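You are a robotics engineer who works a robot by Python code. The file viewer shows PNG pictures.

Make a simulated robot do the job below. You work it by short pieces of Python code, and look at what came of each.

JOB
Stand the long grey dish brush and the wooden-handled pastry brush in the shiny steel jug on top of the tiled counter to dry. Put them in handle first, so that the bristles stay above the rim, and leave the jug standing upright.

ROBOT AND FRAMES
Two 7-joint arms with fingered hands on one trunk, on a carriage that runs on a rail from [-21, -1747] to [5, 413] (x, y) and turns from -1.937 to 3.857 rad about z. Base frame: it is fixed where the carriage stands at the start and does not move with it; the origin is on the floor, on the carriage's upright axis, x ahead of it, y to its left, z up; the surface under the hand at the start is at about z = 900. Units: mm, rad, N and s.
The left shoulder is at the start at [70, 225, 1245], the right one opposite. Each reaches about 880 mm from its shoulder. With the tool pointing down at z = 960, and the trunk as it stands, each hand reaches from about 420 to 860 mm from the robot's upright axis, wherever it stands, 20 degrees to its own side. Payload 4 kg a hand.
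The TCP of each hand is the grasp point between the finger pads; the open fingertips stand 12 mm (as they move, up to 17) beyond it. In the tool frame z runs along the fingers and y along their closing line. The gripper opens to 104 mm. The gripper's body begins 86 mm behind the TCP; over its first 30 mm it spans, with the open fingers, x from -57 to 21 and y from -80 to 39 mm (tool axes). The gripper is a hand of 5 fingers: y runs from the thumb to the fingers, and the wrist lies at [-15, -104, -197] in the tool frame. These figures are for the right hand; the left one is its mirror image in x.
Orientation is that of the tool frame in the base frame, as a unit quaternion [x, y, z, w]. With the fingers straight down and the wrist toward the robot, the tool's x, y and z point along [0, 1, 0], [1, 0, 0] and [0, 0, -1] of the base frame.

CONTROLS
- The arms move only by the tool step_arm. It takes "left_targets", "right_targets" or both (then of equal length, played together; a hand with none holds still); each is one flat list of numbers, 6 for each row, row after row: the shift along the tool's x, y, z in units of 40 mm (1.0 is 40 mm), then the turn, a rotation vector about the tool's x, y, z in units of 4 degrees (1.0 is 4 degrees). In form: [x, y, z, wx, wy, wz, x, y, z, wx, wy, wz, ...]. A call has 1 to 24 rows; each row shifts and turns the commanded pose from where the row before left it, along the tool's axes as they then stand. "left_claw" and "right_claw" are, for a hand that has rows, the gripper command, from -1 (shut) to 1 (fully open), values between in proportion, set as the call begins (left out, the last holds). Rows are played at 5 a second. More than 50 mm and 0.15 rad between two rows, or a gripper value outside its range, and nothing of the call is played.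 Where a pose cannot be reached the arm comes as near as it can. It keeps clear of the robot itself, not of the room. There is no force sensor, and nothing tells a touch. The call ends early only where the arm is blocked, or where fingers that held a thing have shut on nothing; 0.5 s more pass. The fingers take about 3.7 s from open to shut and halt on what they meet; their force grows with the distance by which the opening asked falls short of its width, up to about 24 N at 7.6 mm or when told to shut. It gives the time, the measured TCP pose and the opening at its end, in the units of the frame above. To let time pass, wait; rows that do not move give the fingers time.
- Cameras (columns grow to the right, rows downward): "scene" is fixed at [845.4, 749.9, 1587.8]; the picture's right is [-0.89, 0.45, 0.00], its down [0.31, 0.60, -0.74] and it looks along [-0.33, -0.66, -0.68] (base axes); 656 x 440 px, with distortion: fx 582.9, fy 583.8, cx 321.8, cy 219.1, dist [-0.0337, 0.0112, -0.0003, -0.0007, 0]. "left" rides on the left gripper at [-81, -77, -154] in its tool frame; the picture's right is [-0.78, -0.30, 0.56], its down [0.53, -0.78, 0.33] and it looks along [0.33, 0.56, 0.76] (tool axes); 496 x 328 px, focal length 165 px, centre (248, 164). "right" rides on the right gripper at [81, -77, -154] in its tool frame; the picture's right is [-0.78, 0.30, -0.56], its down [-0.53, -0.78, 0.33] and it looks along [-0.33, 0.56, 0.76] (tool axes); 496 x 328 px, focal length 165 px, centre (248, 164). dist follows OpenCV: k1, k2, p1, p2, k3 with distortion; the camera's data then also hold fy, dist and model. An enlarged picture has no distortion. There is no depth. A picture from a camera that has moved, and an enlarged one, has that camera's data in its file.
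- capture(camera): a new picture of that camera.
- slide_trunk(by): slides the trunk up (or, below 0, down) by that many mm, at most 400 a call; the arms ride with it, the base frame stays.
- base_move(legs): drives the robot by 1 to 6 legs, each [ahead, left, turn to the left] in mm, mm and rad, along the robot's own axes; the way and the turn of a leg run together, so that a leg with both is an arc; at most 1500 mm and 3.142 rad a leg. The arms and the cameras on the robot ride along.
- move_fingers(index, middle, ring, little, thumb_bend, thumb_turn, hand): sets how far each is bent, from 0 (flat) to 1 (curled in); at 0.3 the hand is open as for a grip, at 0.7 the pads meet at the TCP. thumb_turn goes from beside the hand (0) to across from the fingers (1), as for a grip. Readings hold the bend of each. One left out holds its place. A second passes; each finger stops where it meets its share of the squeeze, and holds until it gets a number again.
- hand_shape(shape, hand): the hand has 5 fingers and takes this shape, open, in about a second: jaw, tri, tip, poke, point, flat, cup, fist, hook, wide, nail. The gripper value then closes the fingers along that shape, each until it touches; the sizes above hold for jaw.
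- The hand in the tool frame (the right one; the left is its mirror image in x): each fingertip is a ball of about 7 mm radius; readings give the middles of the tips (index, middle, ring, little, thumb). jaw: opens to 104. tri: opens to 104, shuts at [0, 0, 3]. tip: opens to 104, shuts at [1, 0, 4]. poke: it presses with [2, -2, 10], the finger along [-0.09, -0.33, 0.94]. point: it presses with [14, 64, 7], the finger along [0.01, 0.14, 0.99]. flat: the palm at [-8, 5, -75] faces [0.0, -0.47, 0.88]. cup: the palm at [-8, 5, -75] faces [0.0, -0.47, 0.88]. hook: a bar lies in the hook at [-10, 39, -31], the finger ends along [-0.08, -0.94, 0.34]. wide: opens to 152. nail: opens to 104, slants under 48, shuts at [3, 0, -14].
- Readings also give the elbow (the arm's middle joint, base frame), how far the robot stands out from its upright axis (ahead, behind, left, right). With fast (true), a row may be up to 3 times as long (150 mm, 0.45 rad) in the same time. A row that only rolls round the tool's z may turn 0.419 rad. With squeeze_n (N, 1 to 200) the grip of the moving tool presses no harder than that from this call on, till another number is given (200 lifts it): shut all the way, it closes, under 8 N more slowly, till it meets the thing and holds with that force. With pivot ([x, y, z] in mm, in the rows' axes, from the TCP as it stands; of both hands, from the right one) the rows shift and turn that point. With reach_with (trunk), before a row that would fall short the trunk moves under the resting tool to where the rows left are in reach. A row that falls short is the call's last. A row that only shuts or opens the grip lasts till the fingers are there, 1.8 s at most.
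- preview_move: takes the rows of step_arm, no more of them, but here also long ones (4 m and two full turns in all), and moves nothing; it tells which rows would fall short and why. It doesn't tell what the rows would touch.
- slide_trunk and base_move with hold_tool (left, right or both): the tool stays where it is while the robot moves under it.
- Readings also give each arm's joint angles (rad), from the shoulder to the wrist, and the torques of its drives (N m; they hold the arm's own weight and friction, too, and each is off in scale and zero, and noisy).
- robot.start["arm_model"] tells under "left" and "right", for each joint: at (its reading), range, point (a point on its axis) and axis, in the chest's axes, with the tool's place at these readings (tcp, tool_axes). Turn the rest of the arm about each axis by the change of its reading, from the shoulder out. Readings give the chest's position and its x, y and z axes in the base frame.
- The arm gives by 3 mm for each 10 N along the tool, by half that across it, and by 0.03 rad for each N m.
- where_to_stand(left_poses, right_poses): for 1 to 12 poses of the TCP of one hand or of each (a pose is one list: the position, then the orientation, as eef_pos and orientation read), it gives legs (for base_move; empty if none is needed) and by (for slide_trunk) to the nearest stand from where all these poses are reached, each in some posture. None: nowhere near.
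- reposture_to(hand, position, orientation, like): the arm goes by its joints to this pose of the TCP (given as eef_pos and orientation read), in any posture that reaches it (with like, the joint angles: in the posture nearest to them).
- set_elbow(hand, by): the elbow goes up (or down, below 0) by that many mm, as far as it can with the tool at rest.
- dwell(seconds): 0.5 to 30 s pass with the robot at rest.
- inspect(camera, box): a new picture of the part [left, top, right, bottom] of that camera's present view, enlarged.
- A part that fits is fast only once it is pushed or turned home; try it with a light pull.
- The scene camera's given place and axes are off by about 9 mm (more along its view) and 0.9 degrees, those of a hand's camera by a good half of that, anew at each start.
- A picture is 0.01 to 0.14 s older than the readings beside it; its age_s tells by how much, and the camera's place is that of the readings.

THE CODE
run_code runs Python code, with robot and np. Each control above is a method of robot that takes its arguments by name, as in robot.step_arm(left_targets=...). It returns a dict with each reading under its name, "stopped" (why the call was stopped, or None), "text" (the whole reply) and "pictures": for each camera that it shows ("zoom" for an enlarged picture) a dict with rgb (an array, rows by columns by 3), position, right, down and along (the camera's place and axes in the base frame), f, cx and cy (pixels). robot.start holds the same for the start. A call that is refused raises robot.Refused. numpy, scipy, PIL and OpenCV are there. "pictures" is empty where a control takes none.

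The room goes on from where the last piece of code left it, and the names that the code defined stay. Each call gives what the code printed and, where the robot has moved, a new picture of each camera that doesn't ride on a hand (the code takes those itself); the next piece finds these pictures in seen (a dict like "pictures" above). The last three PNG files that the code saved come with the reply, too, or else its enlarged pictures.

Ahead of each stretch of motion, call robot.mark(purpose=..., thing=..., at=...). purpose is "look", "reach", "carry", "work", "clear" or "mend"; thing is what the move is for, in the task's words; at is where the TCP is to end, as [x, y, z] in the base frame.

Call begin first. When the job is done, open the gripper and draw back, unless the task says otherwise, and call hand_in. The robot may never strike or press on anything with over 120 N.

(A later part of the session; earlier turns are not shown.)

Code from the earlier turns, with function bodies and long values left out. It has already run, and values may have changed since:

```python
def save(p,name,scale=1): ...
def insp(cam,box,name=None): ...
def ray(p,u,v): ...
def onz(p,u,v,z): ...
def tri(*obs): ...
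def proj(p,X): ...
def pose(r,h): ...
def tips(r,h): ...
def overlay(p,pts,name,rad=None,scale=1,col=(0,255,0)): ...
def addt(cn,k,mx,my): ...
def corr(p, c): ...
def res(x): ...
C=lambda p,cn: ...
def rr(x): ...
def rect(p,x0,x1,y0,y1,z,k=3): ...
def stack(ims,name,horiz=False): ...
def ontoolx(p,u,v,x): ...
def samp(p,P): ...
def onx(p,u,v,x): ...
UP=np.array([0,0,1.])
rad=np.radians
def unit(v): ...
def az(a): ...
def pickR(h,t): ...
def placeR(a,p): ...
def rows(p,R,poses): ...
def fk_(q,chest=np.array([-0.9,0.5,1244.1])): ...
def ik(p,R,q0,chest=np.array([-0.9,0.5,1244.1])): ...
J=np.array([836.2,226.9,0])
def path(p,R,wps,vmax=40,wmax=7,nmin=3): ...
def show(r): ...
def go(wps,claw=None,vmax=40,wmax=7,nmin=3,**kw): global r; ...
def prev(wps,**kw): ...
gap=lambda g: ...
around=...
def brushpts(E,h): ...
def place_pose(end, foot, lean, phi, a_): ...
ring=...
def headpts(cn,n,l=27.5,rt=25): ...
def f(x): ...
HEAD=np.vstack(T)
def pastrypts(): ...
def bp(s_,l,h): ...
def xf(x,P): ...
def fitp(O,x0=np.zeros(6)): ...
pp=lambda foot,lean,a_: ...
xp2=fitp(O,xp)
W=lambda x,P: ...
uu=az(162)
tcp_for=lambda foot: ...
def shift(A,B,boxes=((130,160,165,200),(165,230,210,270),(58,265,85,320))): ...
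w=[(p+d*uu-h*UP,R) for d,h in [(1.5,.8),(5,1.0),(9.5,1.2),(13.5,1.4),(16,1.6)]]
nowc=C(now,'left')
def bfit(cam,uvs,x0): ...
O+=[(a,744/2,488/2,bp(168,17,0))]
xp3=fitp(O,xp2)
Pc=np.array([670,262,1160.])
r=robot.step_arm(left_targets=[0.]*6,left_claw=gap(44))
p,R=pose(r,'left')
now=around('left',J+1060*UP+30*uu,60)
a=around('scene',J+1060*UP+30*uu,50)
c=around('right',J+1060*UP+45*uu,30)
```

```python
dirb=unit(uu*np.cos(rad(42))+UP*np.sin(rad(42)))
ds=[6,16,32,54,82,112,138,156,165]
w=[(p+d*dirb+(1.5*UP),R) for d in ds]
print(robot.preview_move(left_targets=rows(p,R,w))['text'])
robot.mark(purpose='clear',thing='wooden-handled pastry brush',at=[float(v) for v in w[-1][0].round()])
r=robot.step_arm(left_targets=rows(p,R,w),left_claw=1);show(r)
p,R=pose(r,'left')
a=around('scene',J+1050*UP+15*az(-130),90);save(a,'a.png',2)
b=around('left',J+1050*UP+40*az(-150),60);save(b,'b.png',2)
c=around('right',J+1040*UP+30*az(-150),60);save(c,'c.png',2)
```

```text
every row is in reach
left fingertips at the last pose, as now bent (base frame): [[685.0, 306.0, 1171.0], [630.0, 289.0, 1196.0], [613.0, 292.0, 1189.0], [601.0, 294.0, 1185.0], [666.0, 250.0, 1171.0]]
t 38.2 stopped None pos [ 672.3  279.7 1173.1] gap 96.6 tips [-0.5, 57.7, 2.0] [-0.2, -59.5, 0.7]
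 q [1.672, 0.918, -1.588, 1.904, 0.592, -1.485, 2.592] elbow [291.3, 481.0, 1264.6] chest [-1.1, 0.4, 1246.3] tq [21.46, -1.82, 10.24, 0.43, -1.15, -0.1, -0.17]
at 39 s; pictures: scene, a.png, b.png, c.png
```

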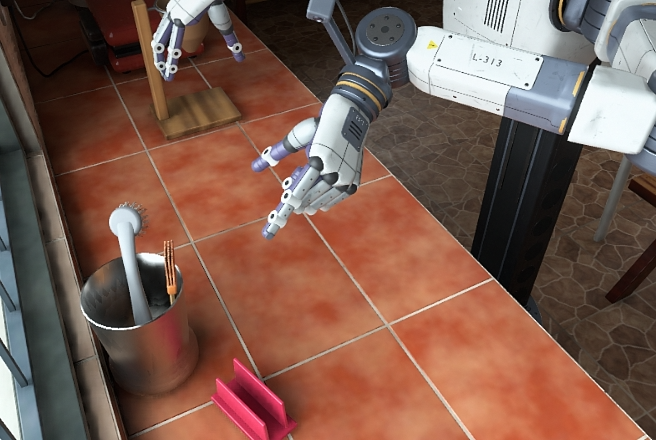

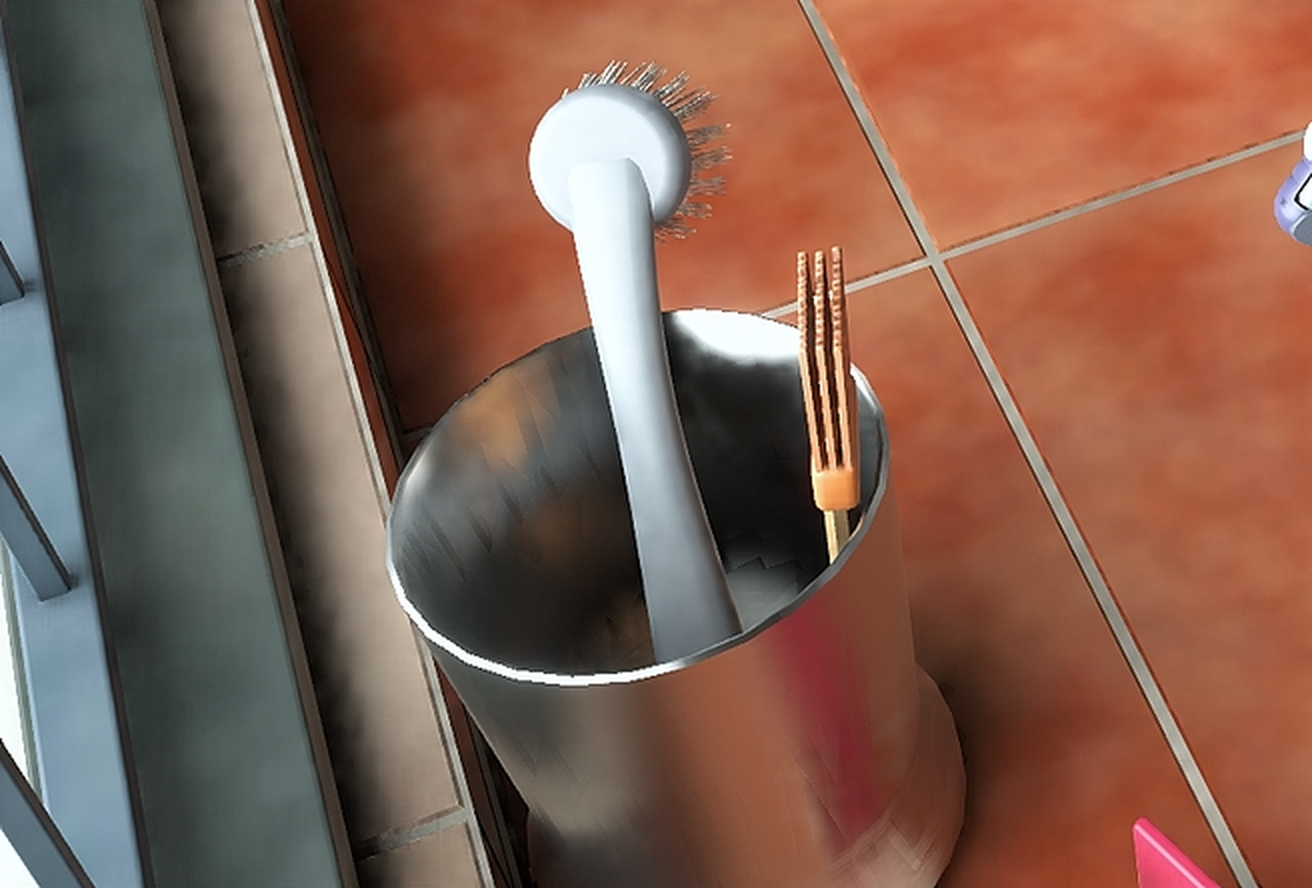

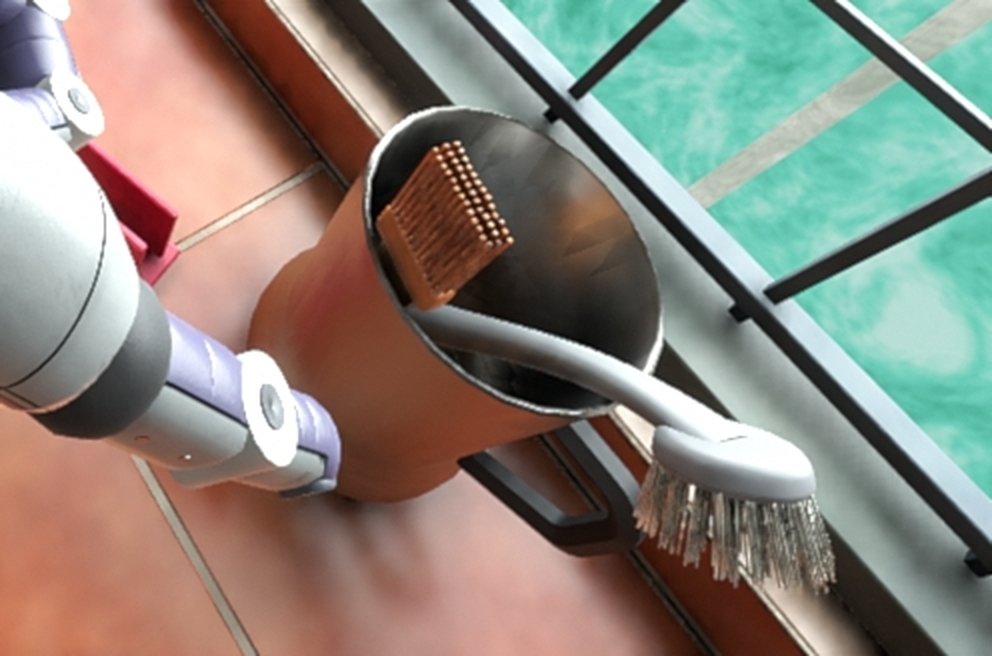

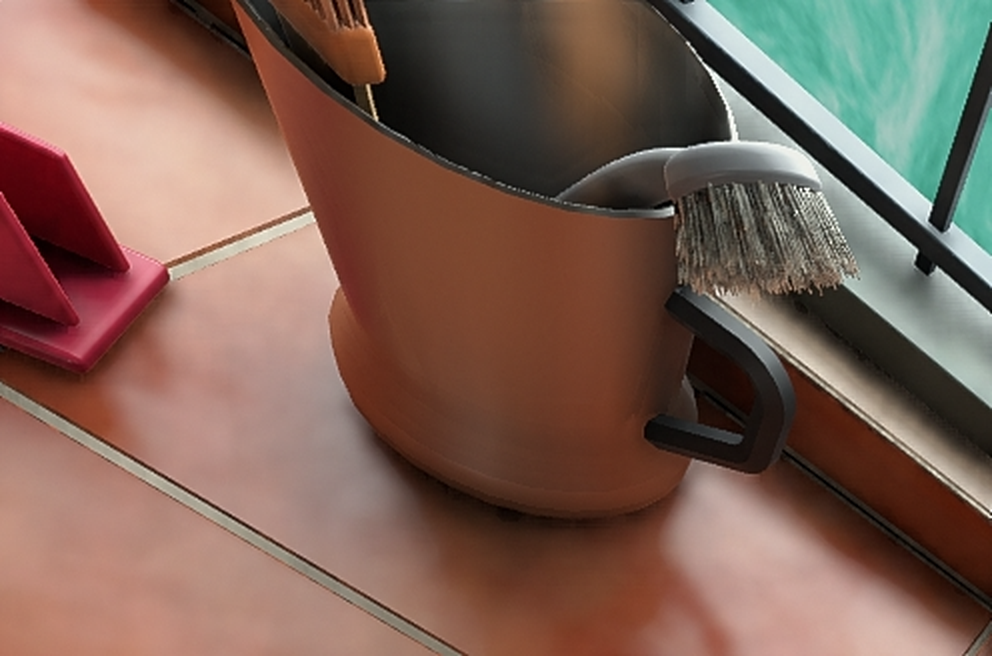

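```python
A0=around('scene',J+1050*UP+15*az(-130),90)
r=robot.dwell(seconds=3)
A1=around('scene',J+1050*UP+15*az(-130),90)
print('creep px',shift(A0,A1,boxes=((390,118,430,260),(255,25,370,125))))
Hc=np.array([811,136,1079.])
a=around('scene',Hc,37);b=around('left',Hc,27);c=around('right',Hc,27)
overlay(a,HEAD,'a.png',.2,2);overlay(b,HEAD,'b.png',.2,2);overlay(c,HEAD,'c.png',.2,2)
```

```text
creep px [(1.0, array([-0.,  0.])), (1.0, array([ 0., -0.]))]
at 44 s; pictures: scene, a.png, b.png, c.png
```

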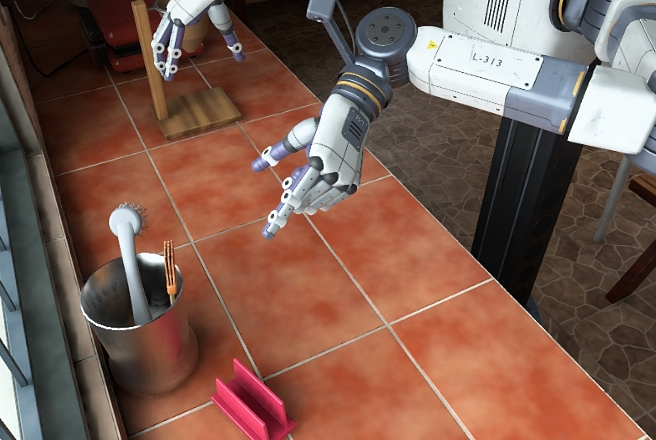

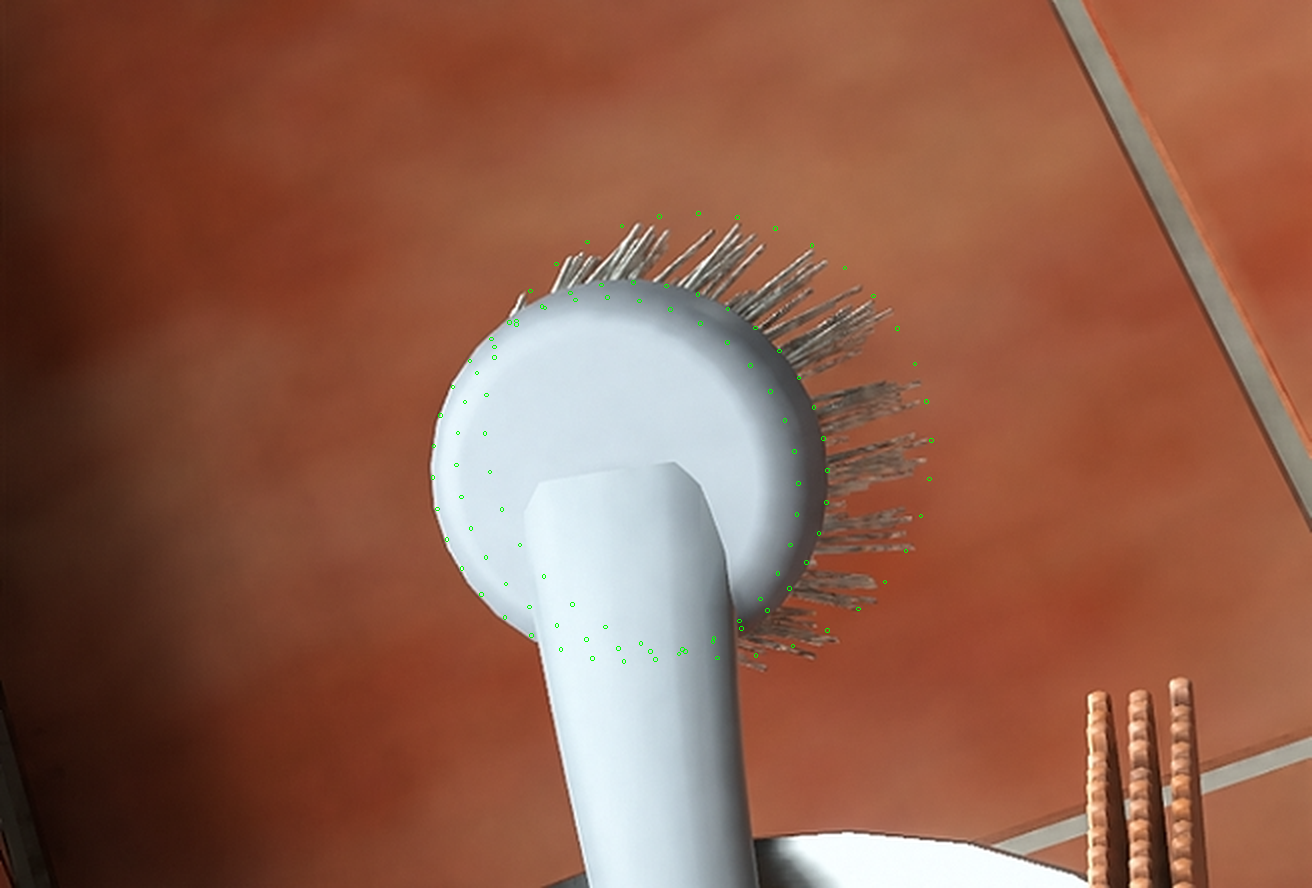

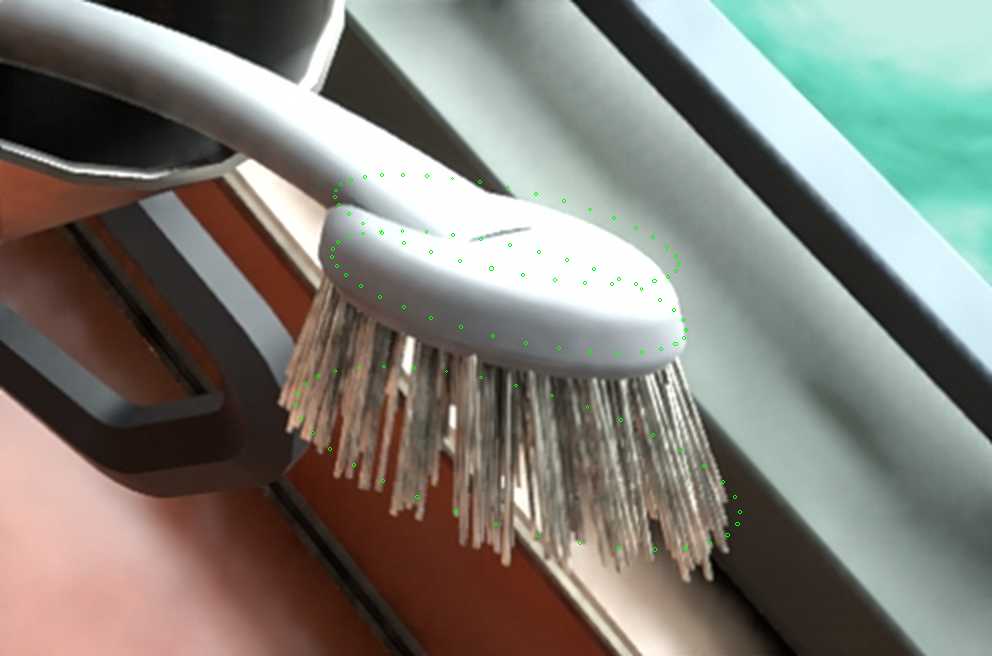

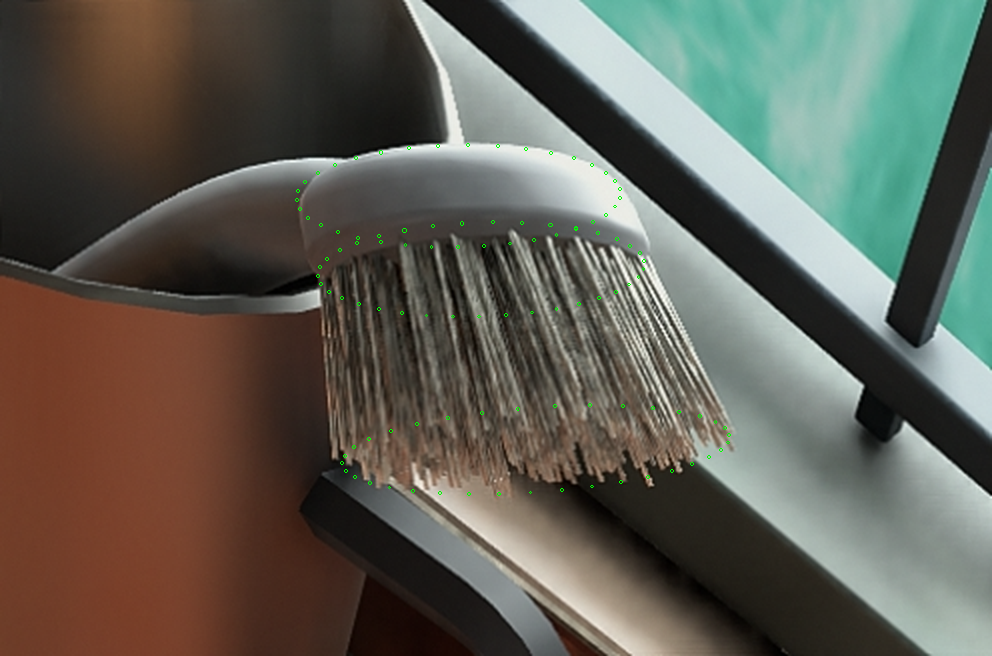

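Request:
hand_in()

```text
Handed in.
```

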